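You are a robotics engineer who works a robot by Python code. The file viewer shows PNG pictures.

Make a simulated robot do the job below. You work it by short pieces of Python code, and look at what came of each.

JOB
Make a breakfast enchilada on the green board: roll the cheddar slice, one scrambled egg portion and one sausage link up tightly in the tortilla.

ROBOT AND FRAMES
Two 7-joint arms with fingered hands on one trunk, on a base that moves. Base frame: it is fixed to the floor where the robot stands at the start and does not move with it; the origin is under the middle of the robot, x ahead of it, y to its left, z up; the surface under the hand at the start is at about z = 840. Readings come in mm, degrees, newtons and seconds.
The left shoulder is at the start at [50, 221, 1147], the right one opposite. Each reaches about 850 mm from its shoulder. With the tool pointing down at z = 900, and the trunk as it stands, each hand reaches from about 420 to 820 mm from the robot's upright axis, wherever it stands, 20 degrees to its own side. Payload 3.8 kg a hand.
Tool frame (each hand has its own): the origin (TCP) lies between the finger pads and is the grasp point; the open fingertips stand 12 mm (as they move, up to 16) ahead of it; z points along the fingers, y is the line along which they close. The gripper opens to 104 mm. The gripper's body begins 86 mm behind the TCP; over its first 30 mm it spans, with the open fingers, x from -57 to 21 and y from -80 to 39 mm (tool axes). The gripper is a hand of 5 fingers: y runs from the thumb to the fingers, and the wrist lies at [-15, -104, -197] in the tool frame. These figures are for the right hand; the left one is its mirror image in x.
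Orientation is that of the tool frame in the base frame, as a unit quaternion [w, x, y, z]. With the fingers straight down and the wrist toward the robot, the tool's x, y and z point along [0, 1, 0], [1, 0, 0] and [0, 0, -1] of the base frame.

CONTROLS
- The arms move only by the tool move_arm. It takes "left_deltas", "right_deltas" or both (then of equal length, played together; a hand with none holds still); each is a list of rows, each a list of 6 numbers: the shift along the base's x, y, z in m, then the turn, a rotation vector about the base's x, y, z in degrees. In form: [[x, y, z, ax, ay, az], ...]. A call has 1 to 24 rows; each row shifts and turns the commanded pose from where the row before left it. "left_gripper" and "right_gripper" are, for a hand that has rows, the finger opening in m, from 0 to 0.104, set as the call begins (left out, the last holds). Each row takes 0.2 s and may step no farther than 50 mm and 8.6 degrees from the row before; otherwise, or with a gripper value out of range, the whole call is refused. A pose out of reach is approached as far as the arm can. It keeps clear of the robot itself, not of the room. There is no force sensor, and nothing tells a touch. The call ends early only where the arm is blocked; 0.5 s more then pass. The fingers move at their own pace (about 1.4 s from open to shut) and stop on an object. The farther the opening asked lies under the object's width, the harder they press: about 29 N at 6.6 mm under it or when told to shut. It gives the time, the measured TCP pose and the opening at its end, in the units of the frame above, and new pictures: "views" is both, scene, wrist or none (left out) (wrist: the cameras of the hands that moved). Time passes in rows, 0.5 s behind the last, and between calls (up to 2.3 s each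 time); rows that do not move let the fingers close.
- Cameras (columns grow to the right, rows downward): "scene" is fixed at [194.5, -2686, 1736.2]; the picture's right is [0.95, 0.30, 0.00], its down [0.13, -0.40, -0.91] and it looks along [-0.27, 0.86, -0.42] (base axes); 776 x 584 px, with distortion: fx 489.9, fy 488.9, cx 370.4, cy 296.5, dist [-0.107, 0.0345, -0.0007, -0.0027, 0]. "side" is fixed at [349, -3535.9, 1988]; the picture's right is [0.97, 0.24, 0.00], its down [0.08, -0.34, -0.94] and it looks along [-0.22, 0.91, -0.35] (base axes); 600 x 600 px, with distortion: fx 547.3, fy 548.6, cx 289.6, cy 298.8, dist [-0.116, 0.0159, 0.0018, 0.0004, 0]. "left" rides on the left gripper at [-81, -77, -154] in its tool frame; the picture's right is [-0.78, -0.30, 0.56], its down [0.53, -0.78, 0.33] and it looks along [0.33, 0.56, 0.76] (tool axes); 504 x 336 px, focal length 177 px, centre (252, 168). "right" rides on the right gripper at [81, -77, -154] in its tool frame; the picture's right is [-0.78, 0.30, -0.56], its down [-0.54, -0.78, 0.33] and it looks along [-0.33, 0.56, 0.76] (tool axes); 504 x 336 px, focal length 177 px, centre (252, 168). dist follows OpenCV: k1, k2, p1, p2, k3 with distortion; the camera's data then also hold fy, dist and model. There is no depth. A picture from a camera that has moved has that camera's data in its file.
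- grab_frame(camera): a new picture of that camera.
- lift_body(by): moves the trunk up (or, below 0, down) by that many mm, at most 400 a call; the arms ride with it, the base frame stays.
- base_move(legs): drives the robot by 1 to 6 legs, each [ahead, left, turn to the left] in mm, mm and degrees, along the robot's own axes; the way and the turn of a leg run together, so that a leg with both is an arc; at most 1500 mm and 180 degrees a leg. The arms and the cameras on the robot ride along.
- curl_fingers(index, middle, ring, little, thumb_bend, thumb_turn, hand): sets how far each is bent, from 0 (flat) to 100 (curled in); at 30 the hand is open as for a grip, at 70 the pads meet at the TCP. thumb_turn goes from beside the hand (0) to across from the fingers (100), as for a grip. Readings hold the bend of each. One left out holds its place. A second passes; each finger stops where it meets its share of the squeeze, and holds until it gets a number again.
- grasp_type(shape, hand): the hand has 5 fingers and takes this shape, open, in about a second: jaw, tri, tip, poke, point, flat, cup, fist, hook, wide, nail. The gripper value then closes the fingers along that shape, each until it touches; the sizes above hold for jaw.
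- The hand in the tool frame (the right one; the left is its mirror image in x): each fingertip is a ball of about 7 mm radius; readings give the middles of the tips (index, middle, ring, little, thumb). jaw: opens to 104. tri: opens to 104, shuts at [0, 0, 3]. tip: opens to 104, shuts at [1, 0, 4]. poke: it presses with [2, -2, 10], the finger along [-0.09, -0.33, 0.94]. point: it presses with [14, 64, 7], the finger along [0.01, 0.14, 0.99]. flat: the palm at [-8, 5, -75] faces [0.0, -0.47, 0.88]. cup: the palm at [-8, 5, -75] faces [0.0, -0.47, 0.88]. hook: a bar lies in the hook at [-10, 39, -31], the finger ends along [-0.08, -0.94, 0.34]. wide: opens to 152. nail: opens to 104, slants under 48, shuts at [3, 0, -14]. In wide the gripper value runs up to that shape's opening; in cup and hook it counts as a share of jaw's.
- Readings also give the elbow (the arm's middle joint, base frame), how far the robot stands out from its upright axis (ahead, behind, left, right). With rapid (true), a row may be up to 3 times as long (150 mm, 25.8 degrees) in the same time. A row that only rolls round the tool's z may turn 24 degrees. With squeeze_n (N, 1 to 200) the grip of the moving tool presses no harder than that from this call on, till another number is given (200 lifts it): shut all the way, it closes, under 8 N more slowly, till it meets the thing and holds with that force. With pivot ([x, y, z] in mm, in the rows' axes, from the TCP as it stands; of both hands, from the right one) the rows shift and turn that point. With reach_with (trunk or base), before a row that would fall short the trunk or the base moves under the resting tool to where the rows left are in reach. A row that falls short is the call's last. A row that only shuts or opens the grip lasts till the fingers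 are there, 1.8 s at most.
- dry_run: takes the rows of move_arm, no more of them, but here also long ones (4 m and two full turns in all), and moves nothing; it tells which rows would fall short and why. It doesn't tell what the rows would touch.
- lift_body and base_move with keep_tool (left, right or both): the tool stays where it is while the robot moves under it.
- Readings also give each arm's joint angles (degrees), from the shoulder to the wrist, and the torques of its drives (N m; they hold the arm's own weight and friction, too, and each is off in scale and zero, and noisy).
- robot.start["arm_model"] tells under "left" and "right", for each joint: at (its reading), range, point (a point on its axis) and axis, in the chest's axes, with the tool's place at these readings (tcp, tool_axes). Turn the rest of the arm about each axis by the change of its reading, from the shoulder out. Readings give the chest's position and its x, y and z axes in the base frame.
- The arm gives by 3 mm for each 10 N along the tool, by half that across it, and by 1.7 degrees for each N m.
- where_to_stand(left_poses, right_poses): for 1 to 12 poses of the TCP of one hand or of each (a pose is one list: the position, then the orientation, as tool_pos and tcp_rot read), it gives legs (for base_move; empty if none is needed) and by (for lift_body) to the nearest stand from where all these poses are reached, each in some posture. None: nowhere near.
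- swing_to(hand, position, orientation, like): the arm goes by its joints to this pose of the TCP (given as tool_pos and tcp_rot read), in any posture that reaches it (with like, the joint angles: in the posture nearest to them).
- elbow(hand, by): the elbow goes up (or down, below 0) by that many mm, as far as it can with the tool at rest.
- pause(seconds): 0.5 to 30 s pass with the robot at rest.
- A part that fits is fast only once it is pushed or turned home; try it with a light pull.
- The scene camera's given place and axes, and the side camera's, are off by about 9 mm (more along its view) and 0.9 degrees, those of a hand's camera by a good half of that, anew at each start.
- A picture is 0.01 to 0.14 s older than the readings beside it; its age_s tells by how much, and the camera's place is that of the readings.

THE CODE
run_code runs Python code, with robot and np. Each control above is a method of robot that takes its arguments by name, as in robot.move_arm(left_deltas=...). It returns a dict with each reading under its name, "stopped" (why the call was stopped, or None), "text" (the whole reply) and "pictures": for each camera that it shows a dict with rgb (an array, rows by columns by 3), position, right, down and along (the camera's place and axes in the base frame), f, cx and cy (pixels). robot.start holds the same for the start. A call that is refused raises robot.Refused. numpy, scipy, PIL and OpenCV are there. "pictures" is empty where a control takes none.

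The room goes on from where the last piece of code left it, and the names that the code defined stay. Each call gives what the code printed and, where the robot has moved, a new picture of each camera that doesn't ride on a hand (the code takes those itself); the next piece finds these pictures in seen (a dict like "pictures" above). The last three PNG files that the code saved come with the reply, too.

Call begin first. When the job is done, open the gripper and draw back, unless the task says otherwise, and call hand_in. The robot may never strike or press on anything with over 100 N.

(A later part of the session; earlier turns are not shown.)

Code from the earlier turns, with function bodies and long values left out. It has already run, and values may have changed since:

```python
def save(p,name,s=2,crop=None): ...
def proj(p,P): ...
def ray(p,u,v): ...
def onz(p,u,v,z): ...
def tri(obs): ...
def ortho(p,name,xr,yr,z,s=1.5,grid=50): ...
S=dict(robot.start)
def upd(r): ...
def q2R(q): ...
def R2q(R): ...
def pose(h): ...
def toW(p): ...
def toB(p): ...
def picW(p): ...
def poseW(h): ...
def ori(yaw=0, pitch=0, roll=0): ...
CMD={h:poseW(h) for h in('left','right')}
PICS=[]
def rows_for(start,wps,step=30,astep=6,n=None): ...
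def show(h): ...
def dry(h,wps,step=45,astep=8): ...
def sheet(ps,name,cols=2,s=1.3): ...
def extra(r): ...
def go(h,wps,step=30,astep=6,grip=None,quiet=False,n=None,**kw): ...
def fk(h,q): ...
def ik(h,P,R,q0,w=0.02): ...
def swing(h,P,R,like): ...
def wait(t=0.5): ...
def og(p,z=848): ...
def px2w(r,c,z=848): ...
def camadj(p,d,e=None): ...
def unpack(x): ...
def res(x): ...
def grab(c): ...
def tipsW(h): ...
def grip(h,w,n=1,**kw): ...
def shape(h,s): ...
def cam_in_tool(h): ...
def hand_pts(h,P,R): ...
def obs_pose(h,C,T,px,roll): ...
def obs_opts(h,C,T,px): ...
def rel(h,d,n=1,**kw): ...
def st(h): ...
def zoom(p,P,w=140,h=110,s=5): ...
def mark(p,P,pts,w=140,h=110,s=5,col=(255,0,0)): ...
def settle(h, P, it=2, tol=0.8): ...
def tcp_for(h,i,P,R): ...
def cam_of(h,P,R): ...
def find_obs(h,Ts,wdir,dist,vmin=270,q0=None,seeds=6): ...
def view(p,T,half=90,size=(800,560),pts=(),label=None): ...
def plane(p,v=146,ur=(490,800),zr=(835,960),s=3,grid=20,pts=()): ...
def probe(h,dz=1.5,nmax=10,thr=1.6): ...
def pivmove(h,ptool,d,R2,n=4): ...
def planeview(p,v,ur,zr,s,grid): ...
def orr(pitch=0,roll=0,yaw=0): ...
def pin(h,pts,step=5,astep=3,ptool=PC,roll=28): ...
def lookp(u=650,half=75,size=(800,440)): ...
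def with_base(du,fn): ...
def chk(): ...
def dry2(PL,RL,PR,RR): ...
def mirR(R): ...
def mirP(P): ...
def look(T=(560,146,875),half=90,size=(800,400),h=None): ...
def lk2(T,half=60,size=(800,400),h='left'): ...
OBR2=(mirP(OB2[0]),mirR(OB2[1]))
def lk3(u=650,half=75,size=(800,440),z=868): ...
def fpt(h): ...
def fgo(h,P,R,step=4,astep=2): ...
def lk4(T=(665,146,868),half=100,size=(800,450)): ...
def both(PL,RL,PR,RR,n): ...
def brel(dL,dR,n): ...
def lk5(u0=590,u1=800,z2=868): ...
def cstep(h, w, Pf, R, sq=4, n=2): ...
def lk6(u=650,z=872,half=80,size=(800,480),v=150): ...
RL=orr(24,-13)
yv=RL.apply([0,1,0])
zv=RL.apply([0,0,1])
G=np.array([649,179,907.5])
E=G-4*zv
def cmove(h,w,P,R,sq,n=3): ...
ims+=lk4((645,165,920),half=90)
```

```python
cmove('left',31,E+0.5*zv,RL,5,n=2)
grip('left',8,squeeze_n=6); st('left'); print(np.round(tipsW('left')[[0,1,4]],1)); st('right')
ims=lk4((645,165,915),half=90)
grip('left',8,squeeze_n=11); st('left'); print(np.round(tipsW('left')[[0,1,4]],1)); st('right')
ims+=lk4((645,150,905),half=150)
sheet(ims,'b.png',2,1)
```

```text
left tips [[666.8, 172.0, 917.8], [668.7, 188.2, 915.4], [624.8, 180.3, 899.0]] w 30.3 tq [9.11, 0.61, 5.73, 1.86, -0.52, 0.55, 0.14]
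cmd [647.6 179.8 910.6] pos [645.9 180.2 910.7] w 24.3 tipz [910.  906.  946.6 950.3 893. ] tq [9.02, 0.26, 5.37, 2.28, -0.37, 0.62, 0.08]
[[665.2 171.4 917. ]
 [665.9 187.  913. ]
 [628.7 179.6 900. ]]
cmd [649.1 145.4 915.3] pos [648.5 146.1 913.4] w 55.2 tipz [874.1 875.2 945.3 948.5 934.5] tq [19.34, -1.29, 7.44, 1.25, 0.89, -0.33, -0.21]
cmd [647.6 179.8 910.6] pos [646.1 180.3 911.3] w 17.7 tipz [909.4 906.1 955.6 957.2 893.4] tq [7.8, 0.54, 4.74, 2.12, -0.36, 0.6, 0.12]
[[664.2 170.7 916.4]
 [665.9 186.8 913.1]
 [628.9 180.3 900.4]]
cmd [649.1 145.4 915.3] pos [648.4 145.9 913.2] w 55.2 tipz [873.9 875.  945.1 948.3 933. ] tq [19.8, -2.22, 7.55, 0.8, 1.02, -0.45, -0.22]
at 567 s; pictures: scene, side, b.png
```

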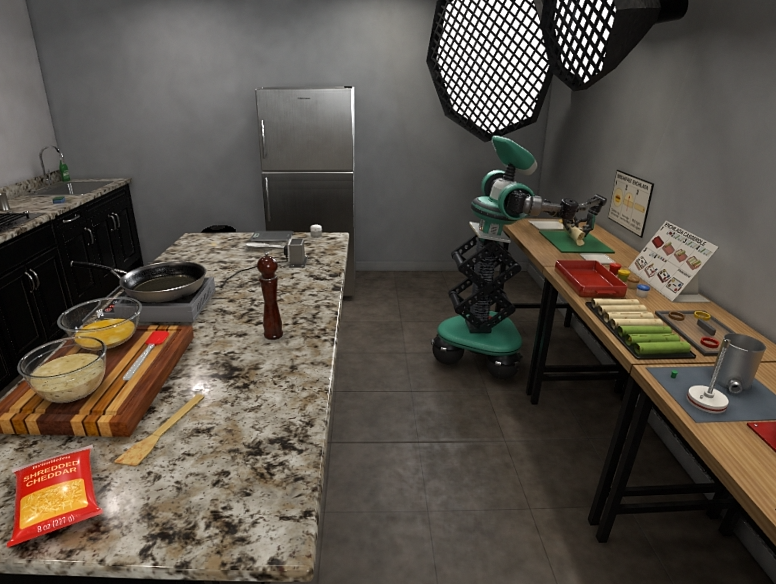

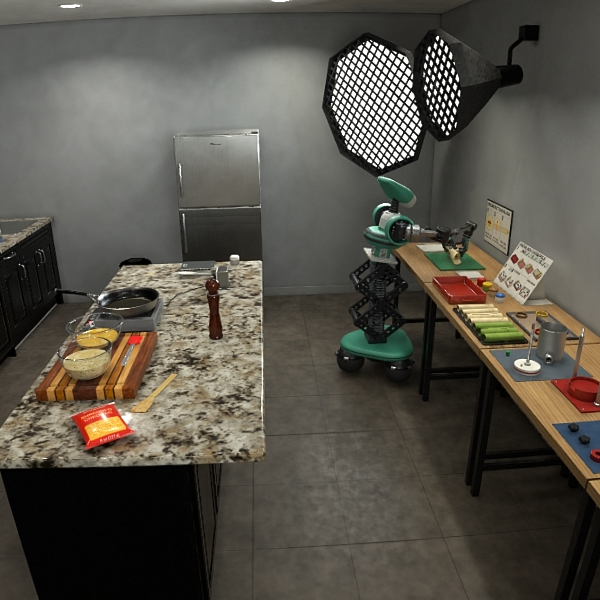

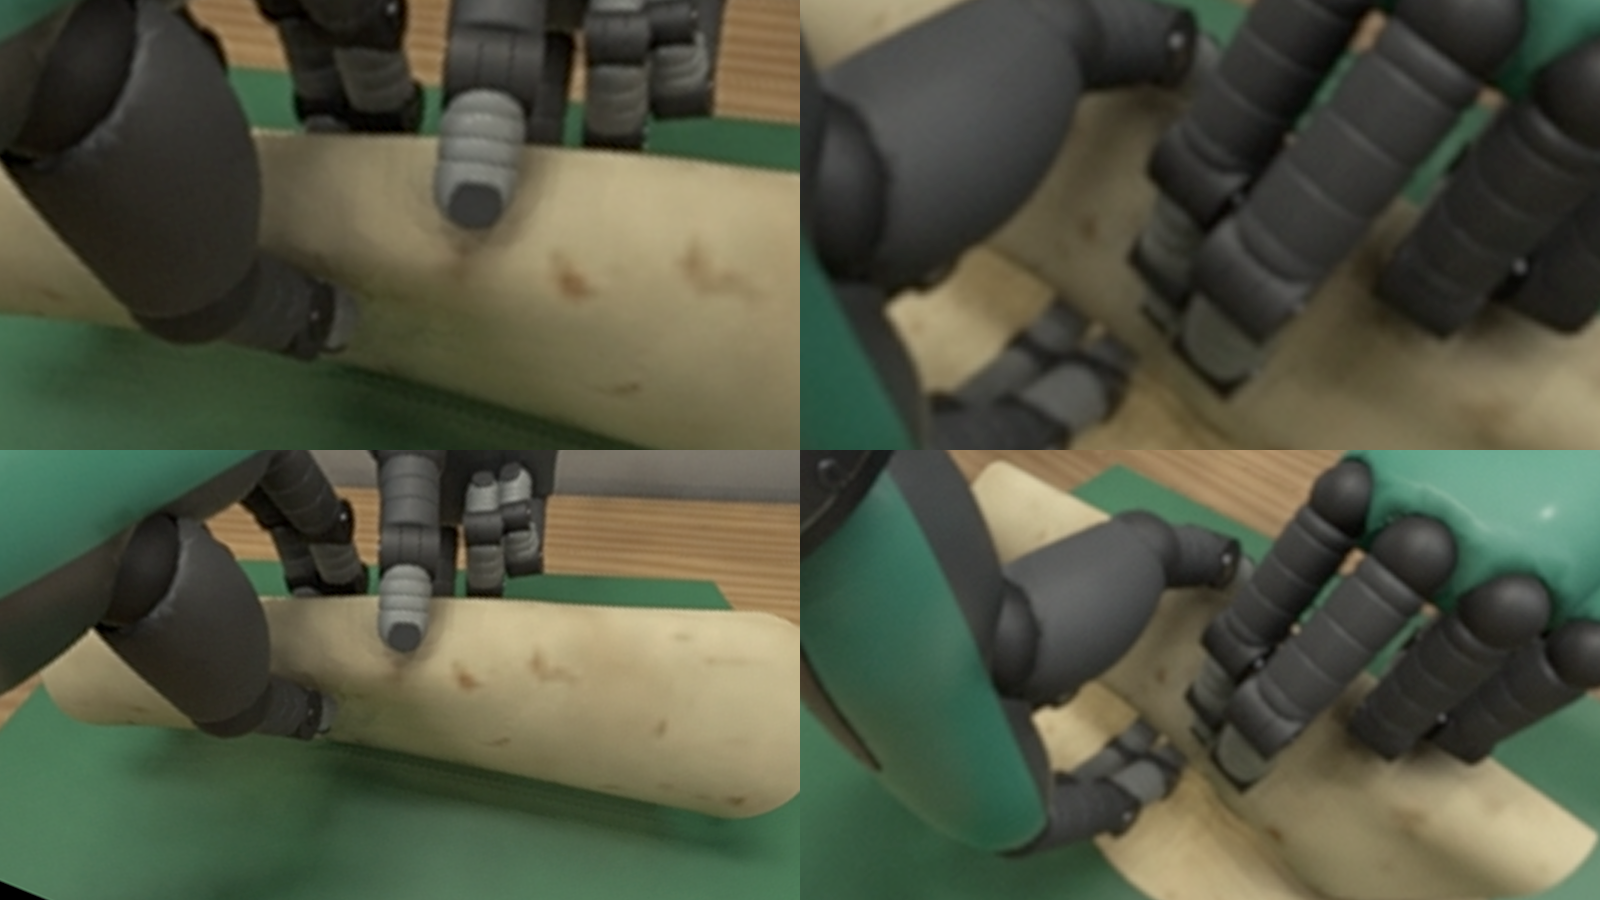

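```python
grip('right',63,squeeze_n=10); st('right'); st('left'); print(np.round(tipsW('left')[[0,1,4]],1))
ims=lk4((645,150,905),half=150)
grip('right',74); st('right'); st('left')
ims+=lk4((645,150,905),half=150)
sheet(ims,'b.png',2,1)
```

```text
cmd [649.1 145.4 915.3] pos [648.6 147.  914.9] w 64.4 tipz [872.  872.  943.7 948.1 939.3] tq [17.69, -0.19, 6.04, 0.42, 0.25, -0.48, -0.19]
cmd [647.6 179.8 910.6] pos [646.8 179.9 908.7] w 17.6 tipz [906.8 903.5 953.1 954.6 890.8] tq [10.68, 0.75, 6.88, 2.15, -1.04, 0.3, 0.12]
[[664.9 170.2 913.8]
 [666.7 186.4 910.5]
 [629.6 179.9 897.8]]
cmd [649.1 145.4 915.3] pos [648.6 146.9 914.9] w 74.9 tipz [867.6 866.8 942.4 948.7 943.8] tq [17.59, -0.06, 5.84, 0.31, 0.14, -0.42, -0.15]
cmd [647.6 179.8 910.6] pos [646.9 180.2 908.8] w 17.1 tipz [906.2 903.4 953.2 954.7 889.9] tq [10.64, 0.5, 6.97, 2.61, -1.14, 0.39, 0.2]
at 569 s; pictures: scene, side, b.png
```

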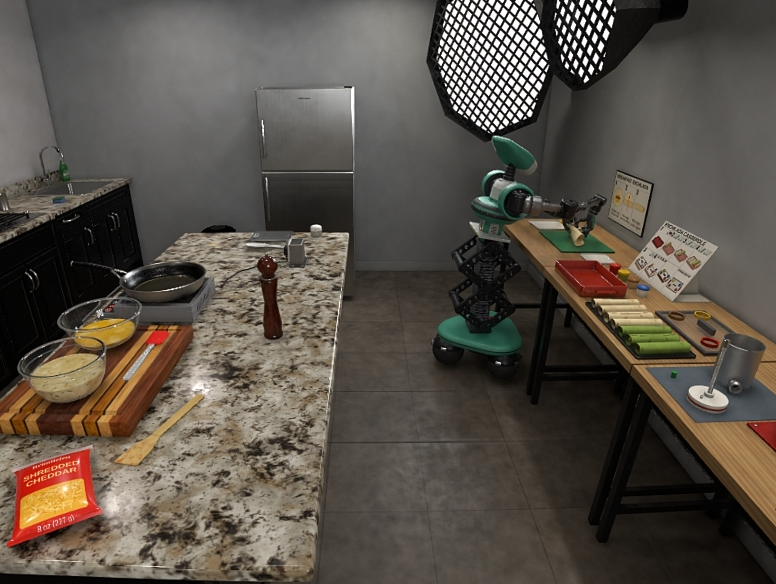

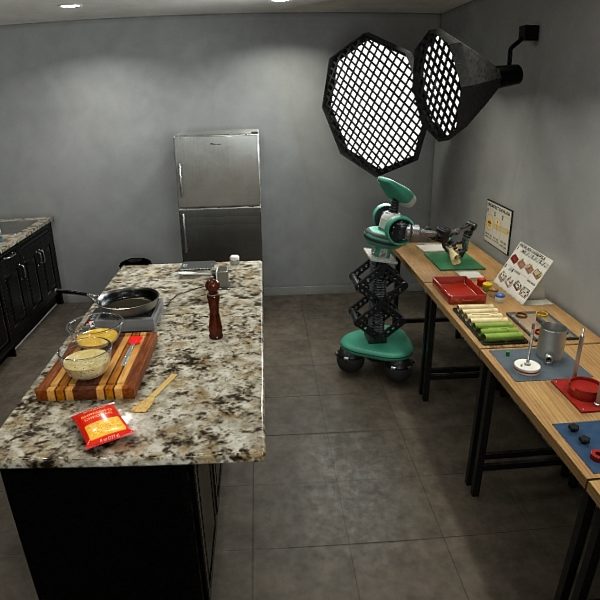

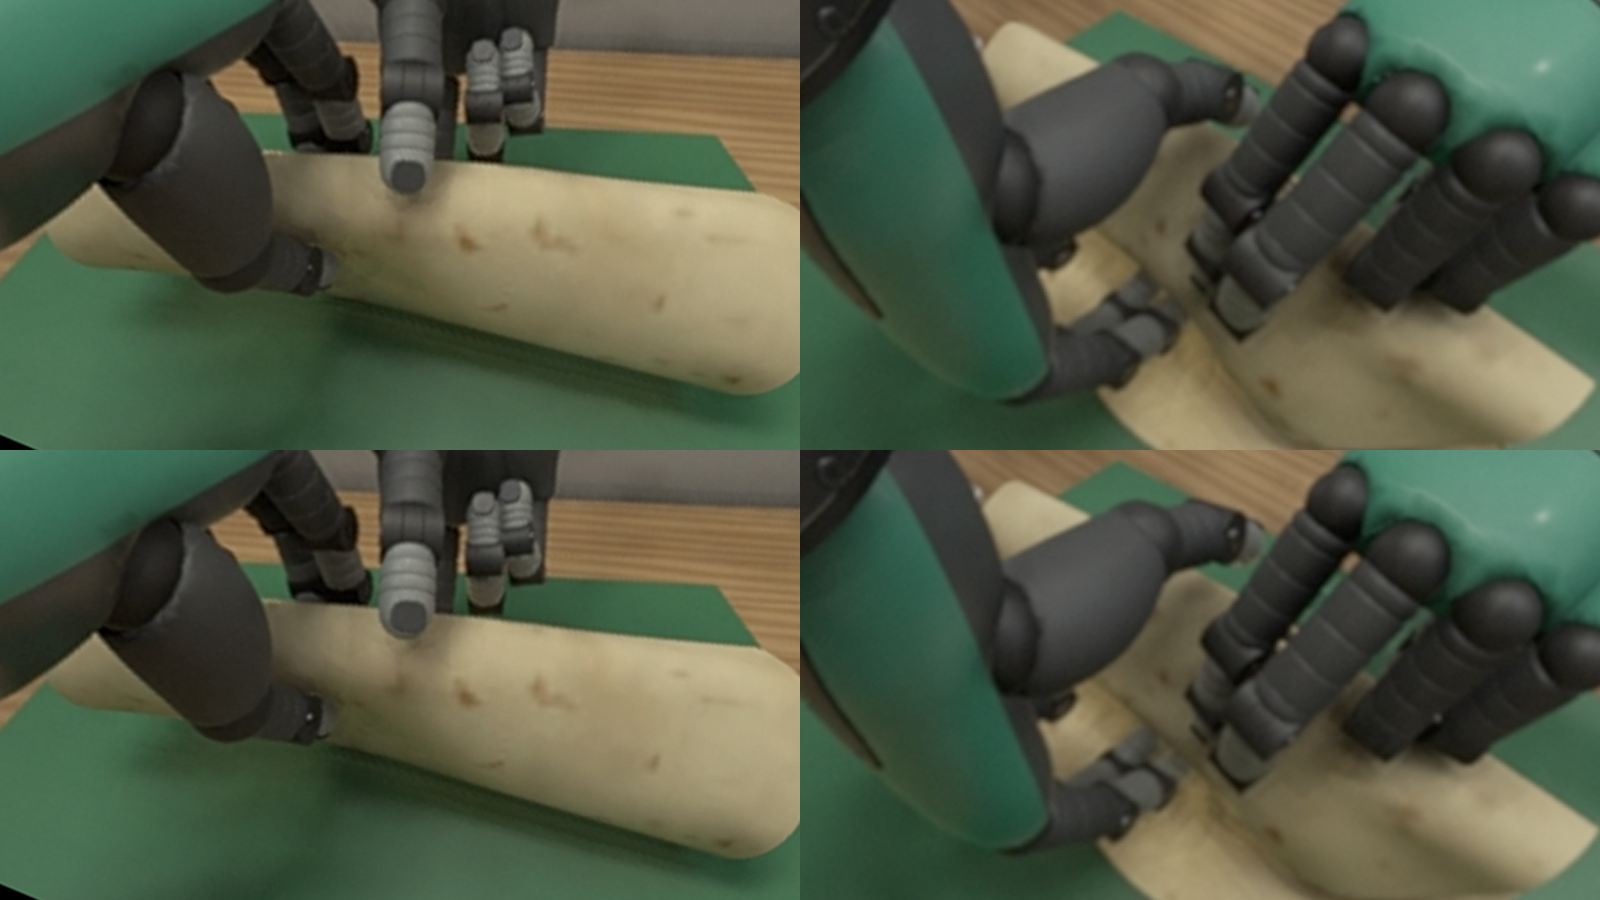

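```python
a0=grab('left')
upd(robot.pause(seconds=2)); st('right'); st('left')
a1=grab('left')
sheet([plane(a0,v=146) if False else view(a0,(640,110,905),130,(800,450)),view(a1,(640,110,905),130,(800,450))],'b.png',2,1)
```

```text
cmd [649.1 145.4 915.3] pos [648.7 146.7 914.8] w 74.8 tipz [867.4 868.8 942.4 948.7 943.6] tq [17.72, -0.48, 5.98, 0.48, 0.17, -0.41, -0.17]
cmd [647.6 179.8 910.6] pos [646.9 180.1 908.8] w 17.0 tipz [906.2 903.4 953.2 954.7 889.9] tq [10.74, 0.98, 7.29, 2.5, -1.13, 0.39, 0.19]
at 571 s; pictures: scene, side, b.png
```

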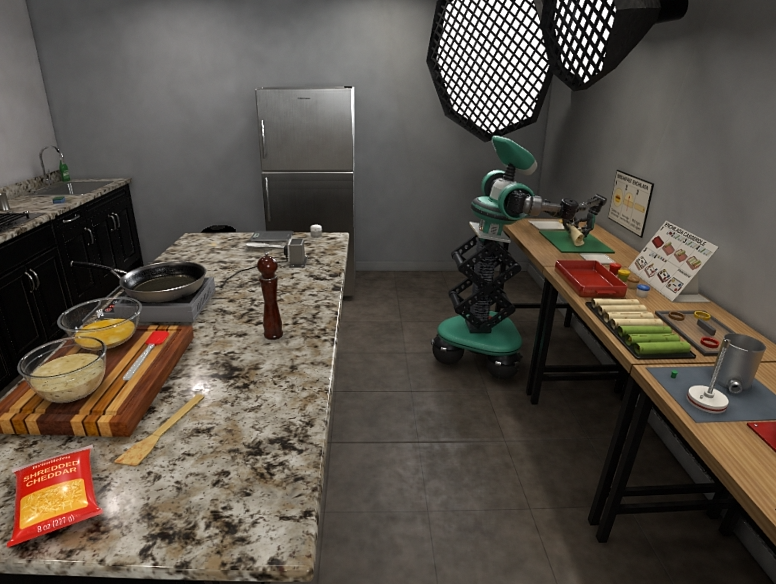

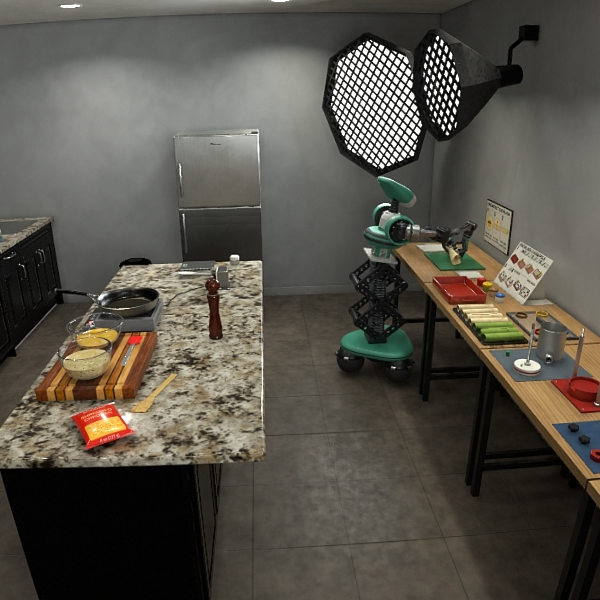

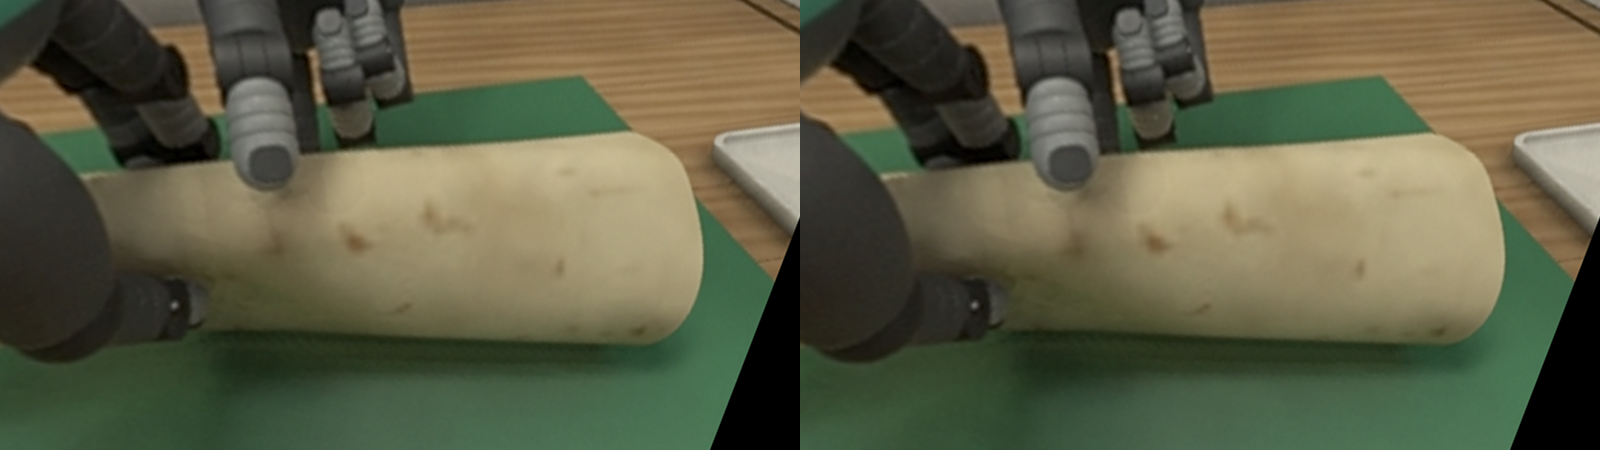

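```python
P,R=CMD['right']
go('right',(P+np.array([14,-4,6]),R),step=4,quiet=True); st('right'); st('left')
ims=lk4((645,140,905),half=150)
go('right',(P+np.array([32,-20,20]),orr(-52,4)),step=5,astep=2); st('left')
ims+=lk4((645,140,905),half=150)
sheet(ims,'b.png',2,1)
```

```text
cmd [663.1 141.4 921.3] pos [664.1 143.  920.5] w 74.8 tipz [873.1 874.5 948.1 954.4 949.3] tq [18.04, -0.37, 5.12, 0.44, 0.08, -0.48, -0.2]
cmd [647.6 179.8 910.6] pos [647.  179.9 908.9] w 17.0 tipz [906.3 903.5 953.3 954.8 890. ] tq [10.46, 1.01, 7.13, 2.43, -1.16, 0.41, 0.16]
right pos [682.1 127.4 934.6] err [ 1.   2.  -0.7] rot err [ 0.1  0.2 -0.2] grip 74.8 q [95.2, 6.7, -78.4, 44.8, 91.5, -104.7, 42.4] elb [ 494.  -76. 1114.]
cmd [647.6 179.8 910.6] pos [647.  179.9 908.8] w 17.0 tipz [906.2 903.4 953.2 954.7 889.9] tq [10.41, 0.91, 6.85, 2.02, -1.11, 0.36, 0.15]
at 574 s; pictures: scene, side, b.png
```

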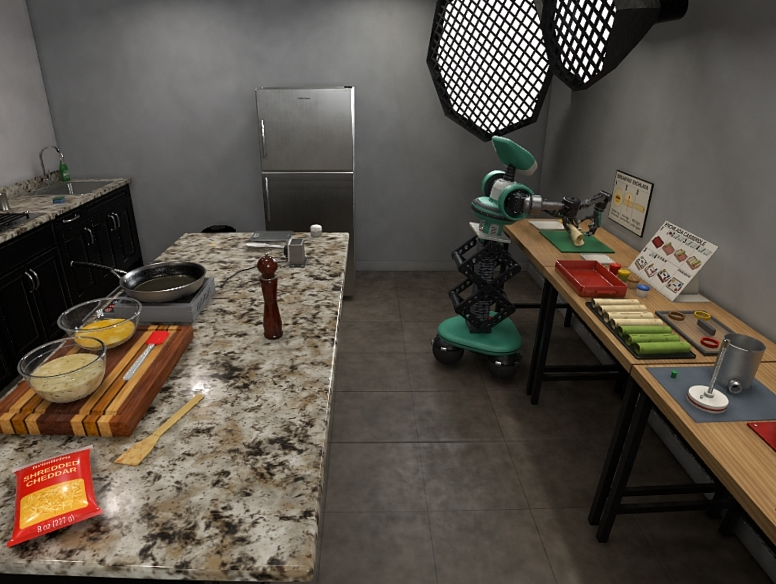

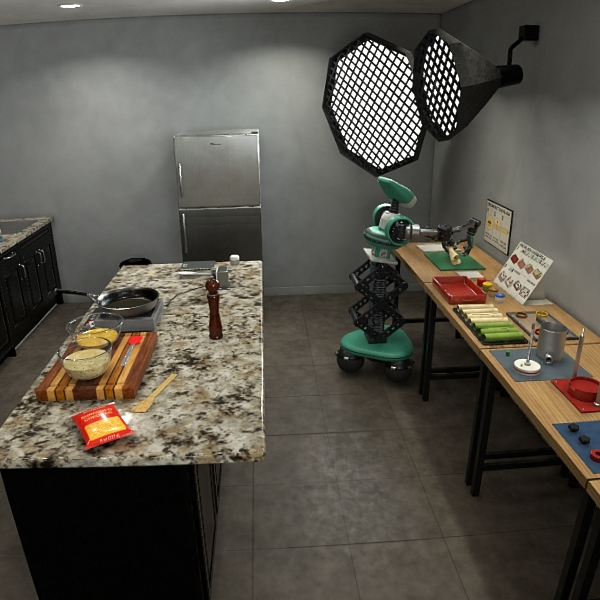

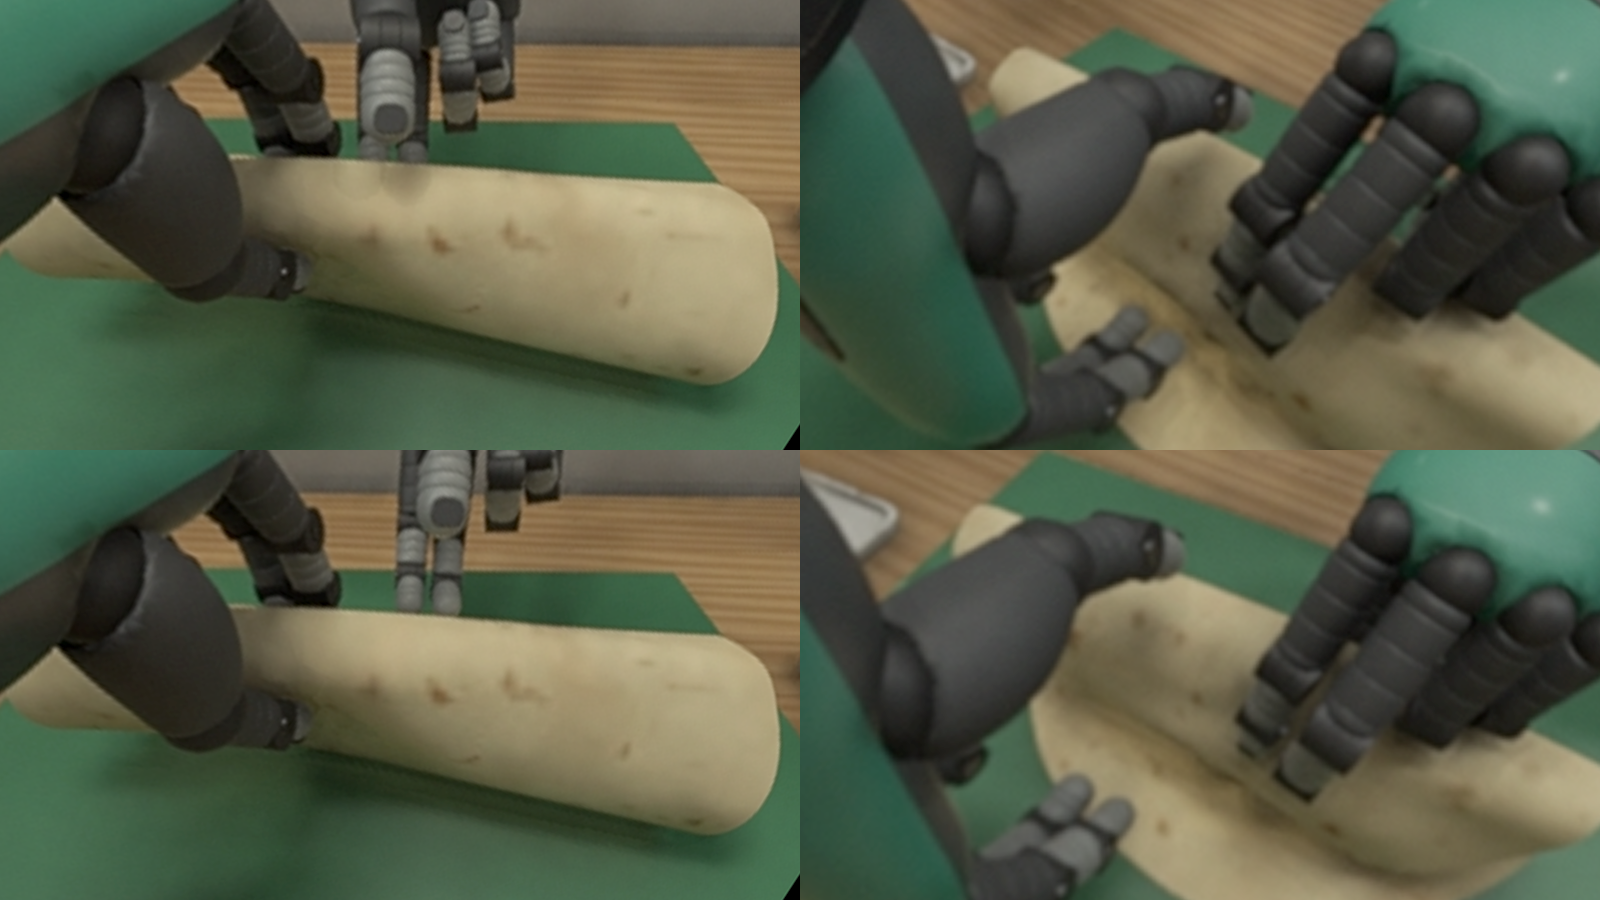

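```python
w=[(np.array([712,70,970.]),orr(-42,22)),(np.array([750,-5,965.]),orr(-38,32))]
dry('right',w+[(np.array([770,-10,950.]),OBR2[1]),(np.array([780,-10,900.]),OBR2[1])])
go('right',w,step=20,astep=5)
shape('right','fist')
OBRb=(np.array([782,-10,900.]),OBR2[1])
go('right',[(np.array([775,-10,950.]),OBR2[1]),OBRb],step=20,astep=5)
def lk7(u=650,z=885,half=80,size=(800,560),v=150):
    a=grab('left');b=grab('right')
    return [view(a,(u,v,z),140,size),view(b,(u,v,z),half,size,pts=a['tips'][[0,1,4]])]
sheet(lk7(),'b.png',2,1); st('left')
```

```text
every row is in reach
right fingertips at the last pose, as now bent (base frame): [[723.0, 257.0, 921.0], [740.0, 257.0, 929.0], [757.0, 181.0, 942.0], [765.0, 175.0, 950.0], [766.0, 195.0, 871.0]]
right pos [749.7  -3.8 964.8] err [-0.3  1.2 -0.2] rot err [0.4 0.1 0.1] grip 74.8 q [89.1, 34.4, -65.8, 59.3, 95.4, -88.4, 43.1] elb [ 454. -214. 1096.]
right pos [780.4  -9.7 899.4] err [-1.6  0.3 -0.6] rot err [-0.2  0.3  0.2] grip 0.0 q [51.5, 34.9, -29.6, 63.2, 124.4, -67.8, -110.4] elb [ 384. -229.  967.]
cmd [647.6 179.8 910.6] pos [647.1 179.8 908.7] w 17.0 tipz [906.1 903.3 953.1 954.6 889.8] tq [10.71, 0.87, 7.17, 2.45, -1.1, 0.43, 0.16]
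at 586 s; pictures: scene, side, b.png
```

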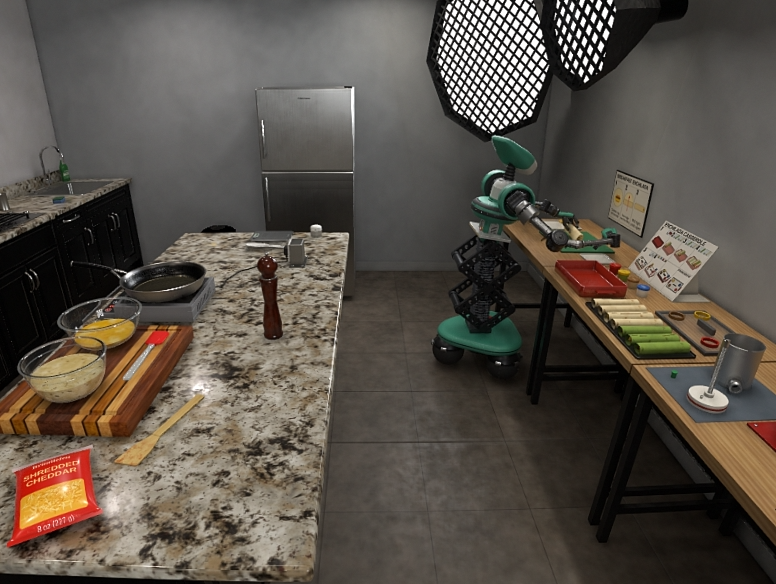

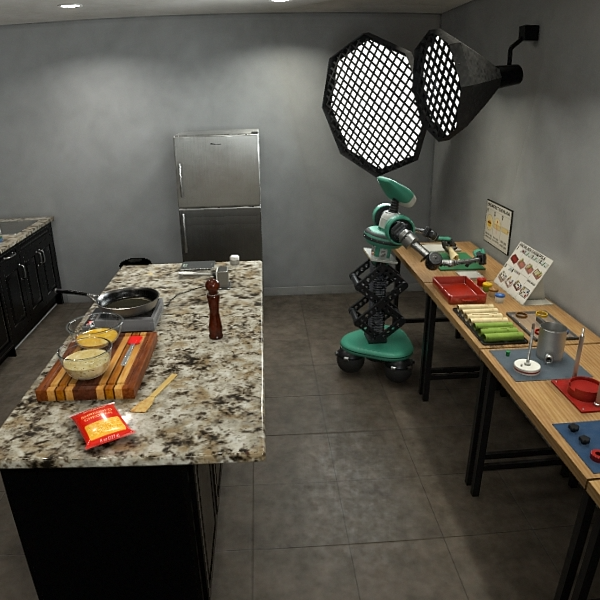

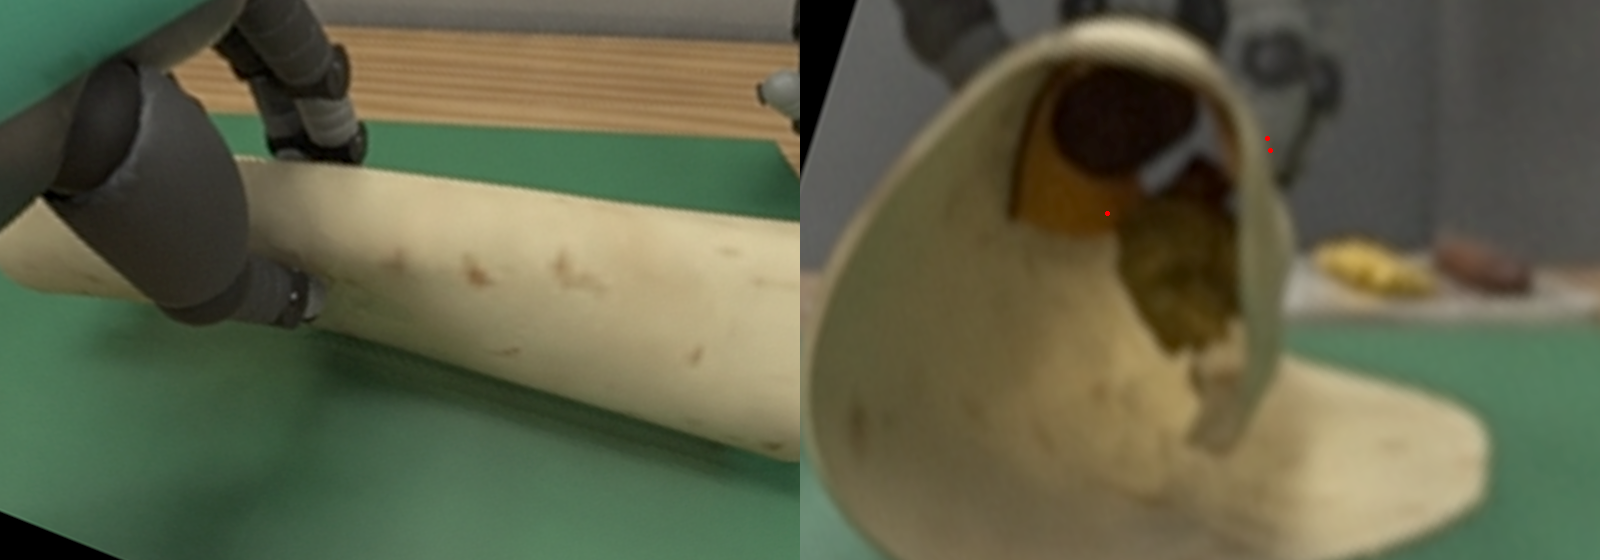

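```python
PE=np.array([0,0,9.])   # egg centre in the left tool frame
def ego(pts,roll=-16,step=3,astep=2.5):
    wps=[]
    for (u,v,z,p) in pts:
        R=orr(p,roll); wps.append((np.array([u,v,z],float)-R.apply(PE),R))
    go('left',wps,step=step,astep=astep,quiet=True); P,R=poseW('left')
    print('egg at',np.round(P+R.apply(PE),1),'tips',np.round(tipsW('left')[[0,1,4]],1).tolist(),'w',S['left_grip_width'],'tq',S['left_joint torques'])
P,R=poseW('left'); print(P+R.apply(PE))
ego([(651,178,900,6)])
ims=lk7(650,882,75,(800,500))
ego([(656,178,890,-3)])
ims+=lk7(650,882,75,(800,500))
sheet(ims,'b.png',2,1)
```

```text
[650.69137365 177.78354328 900.67689634]
egg at [650.  178.5 897.5] tips [[667.3, 170.5, 905.4], [668.3, 187.9, 901.2], [629.5, 179.5, 900.1]] w 17.0 tq [10.99, 1.05, 7.08, 2.11, -0.73, 0.6, 0.18]
egg at [653.2 178.3 888.8] tips [[671.5, 170.3, 893.8], [671.8, 187.7, 889.6], [633.2, 178.0, 894.6]] w 17.0 tq [12.79, 0.44, 7.5, 1.23, -0.34, 0.5, 0.09]
at 590 s; pictures: scene, side, b.png
```

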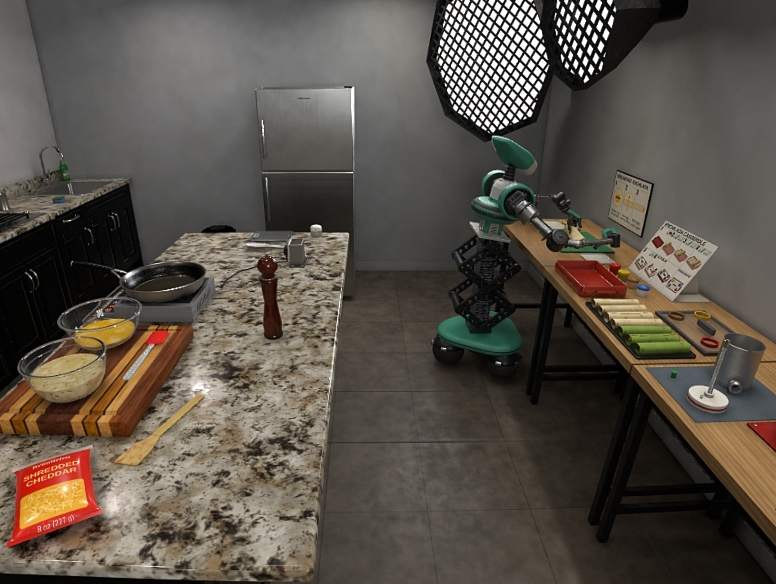

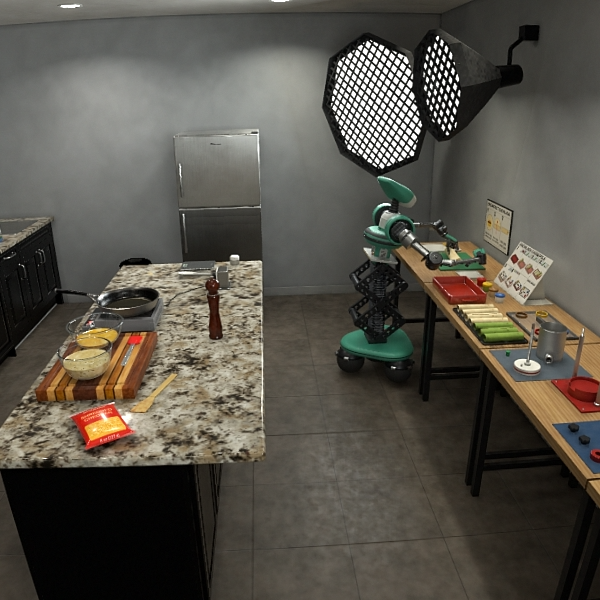

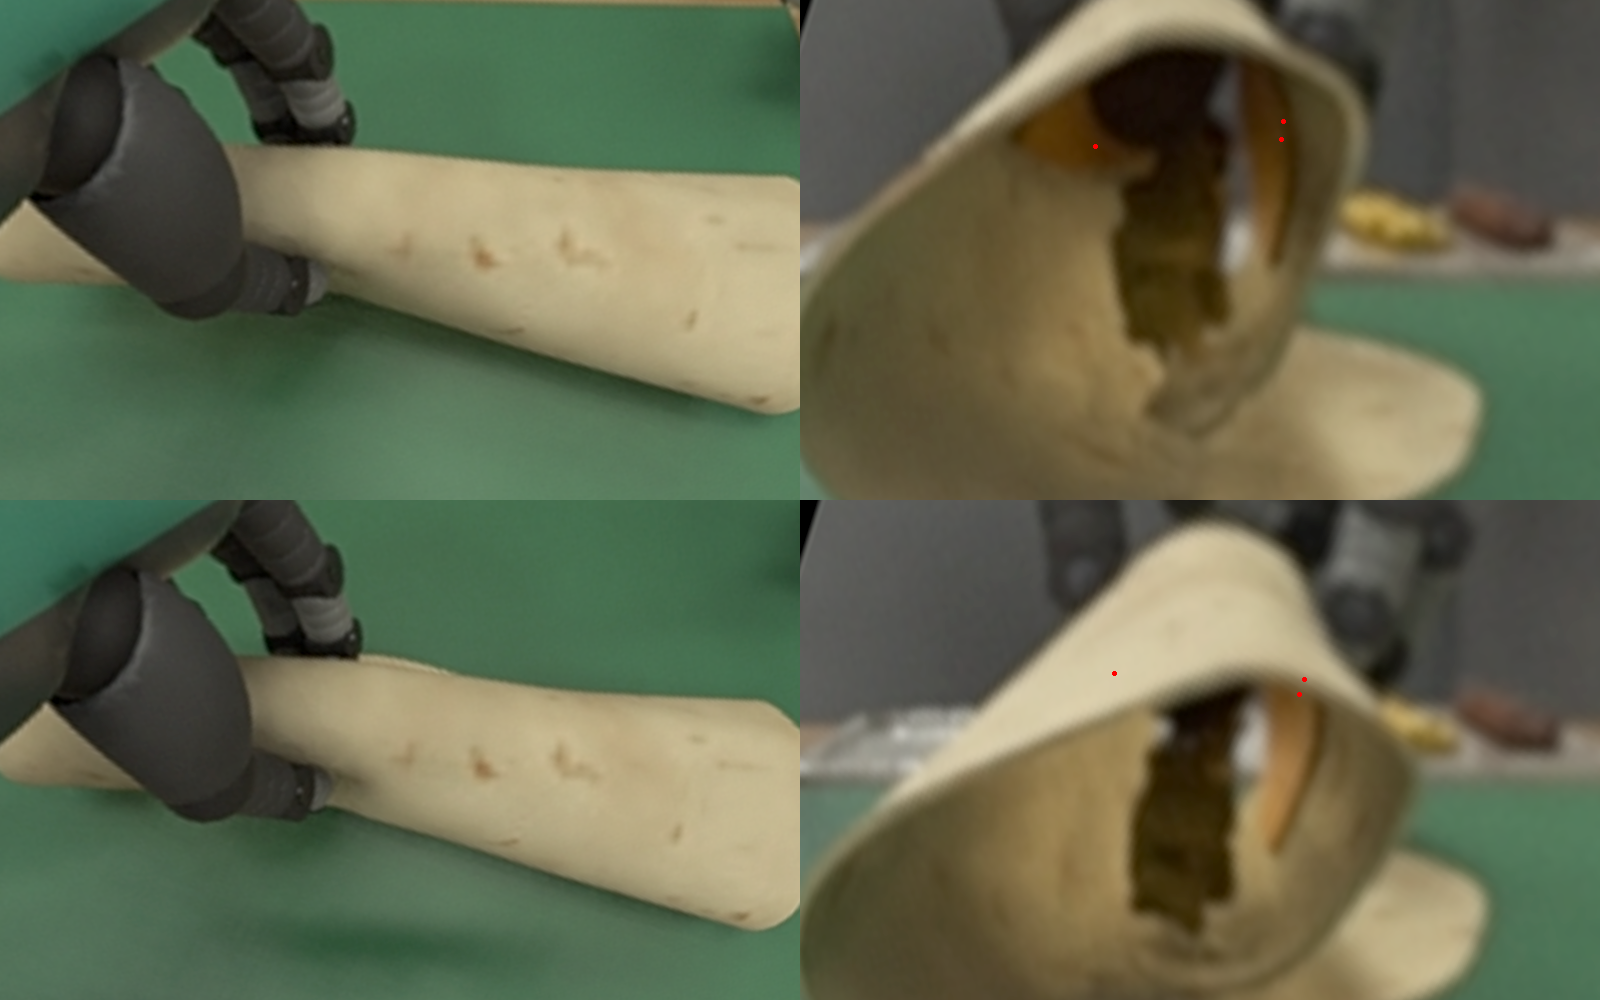

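```python
ego([(652,178,889,-8)],roll=-20)
ego([(640,178,887,-8)],roll=-20)
ims=lk7(645,878,75,(800,500))
ego([(626,178,885,-8)],roll=-20)
ims+=lk7(635,878,75,(800,500))
sheet(ims,'b.png',2,1)
```

```text
egg at [651.  178.4 888.4] tips [[669.8, 170.9, 892.4], [669.5, 188.0, 886.9], [631.7, 178.5, 896.1]] w 17.0 tq [12.34, 1.28, 7.15, 2.23, -0.28, 0.75, 0.13]
egg at [639.6 178.3 885. ] tips [[658.3, 170.8, 889.0], [658.1, 187.9, 883.5], [620.2, 178.4, 892.6]] w 17.0 tq [11.32, 1.24, 7.36, 1.93, -0.24, 0.55, 0.16]
egg at [625.9 177.9 884.9] tips [[644.7, 170.5, 888.9], [644.5, 187.5, 883.5], [606.6, 178.1, 892.5]] w 17.0 tq [10.96, 1.4, 7.15, 2.05, -0.25, 0.5, 0.13]
at 595 s; pictures: scene, side, b.png
```

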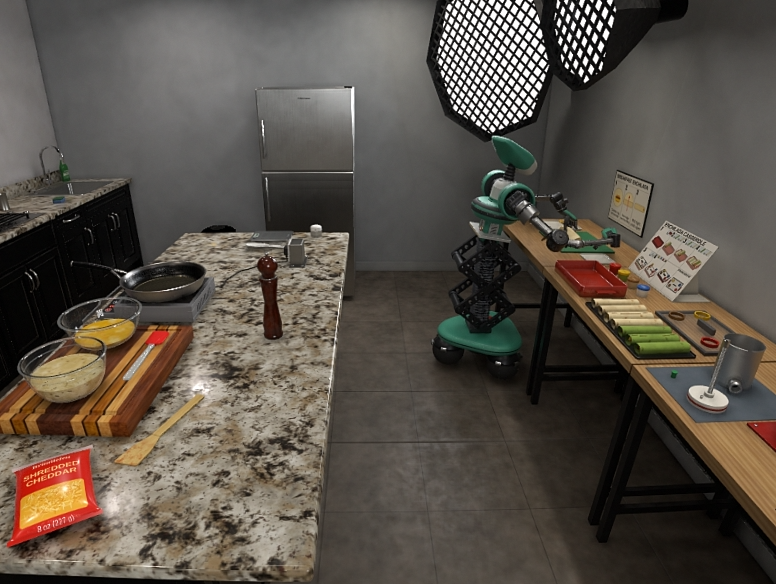

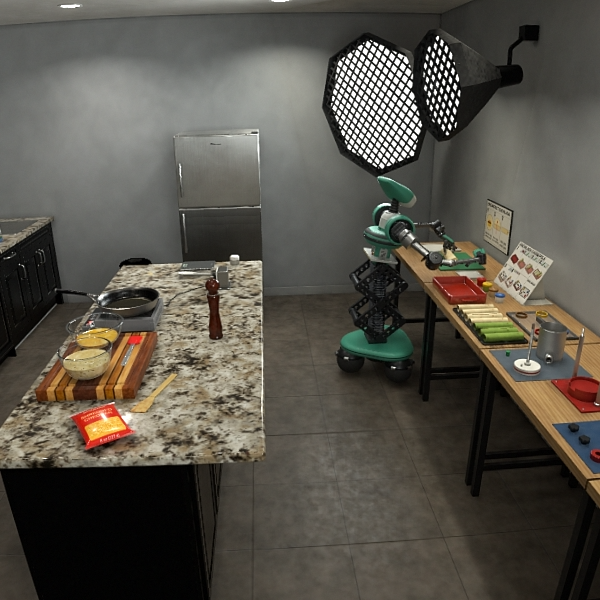

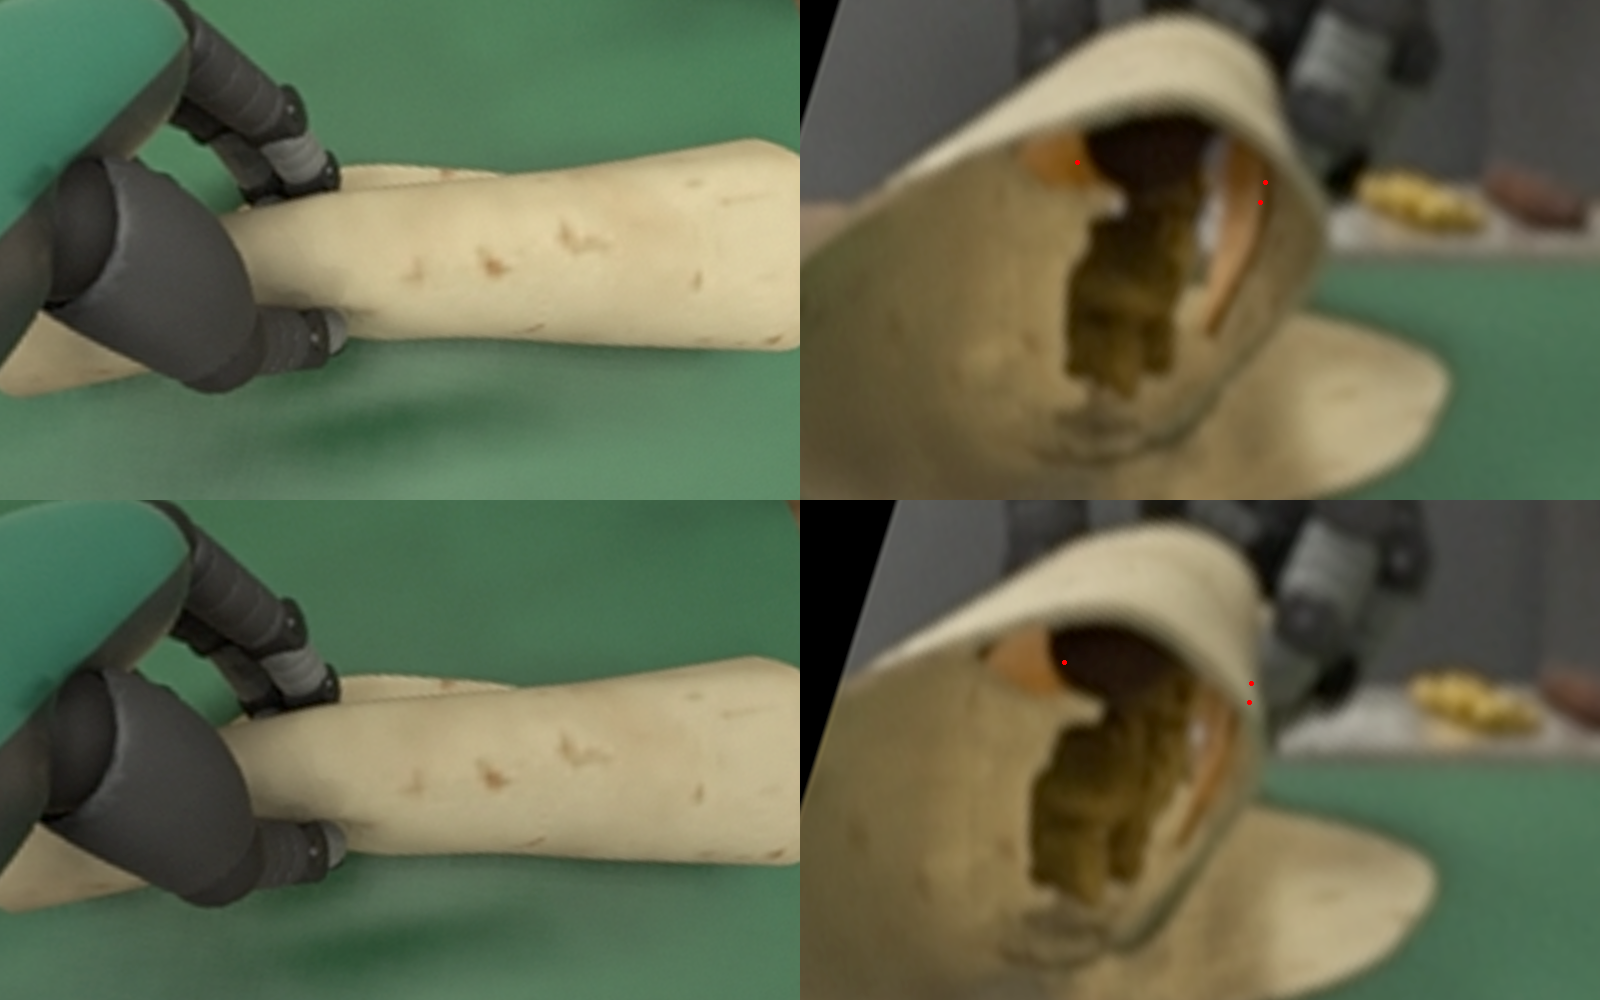

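```python
ego([(627,178,876,-8)],roll=-22)
ims=lk7(635,875,75,(800,500))
b=PICS[-1]
ims+=[plane(b,v=80,ur=(570,730),zr=(835,935),s=5,grid=10),plane(b,v=150,ur=(570,730),zr=(835,935),s=5,grid=10)]
sheet(ims,'b.png',2,1)
```

```text
egg at [627.1 178.9 878. ] tips [[645.8, 171.6, 882.4], [645.6, 188.4, 876.3], [607.7, 179.2, 885.5]] w 17.1 tq [7.78, 2.26, 4.21, 1.81, 0.17, 0.09, 0.0]
at 596 s; pictures: scene, side, b.png
```

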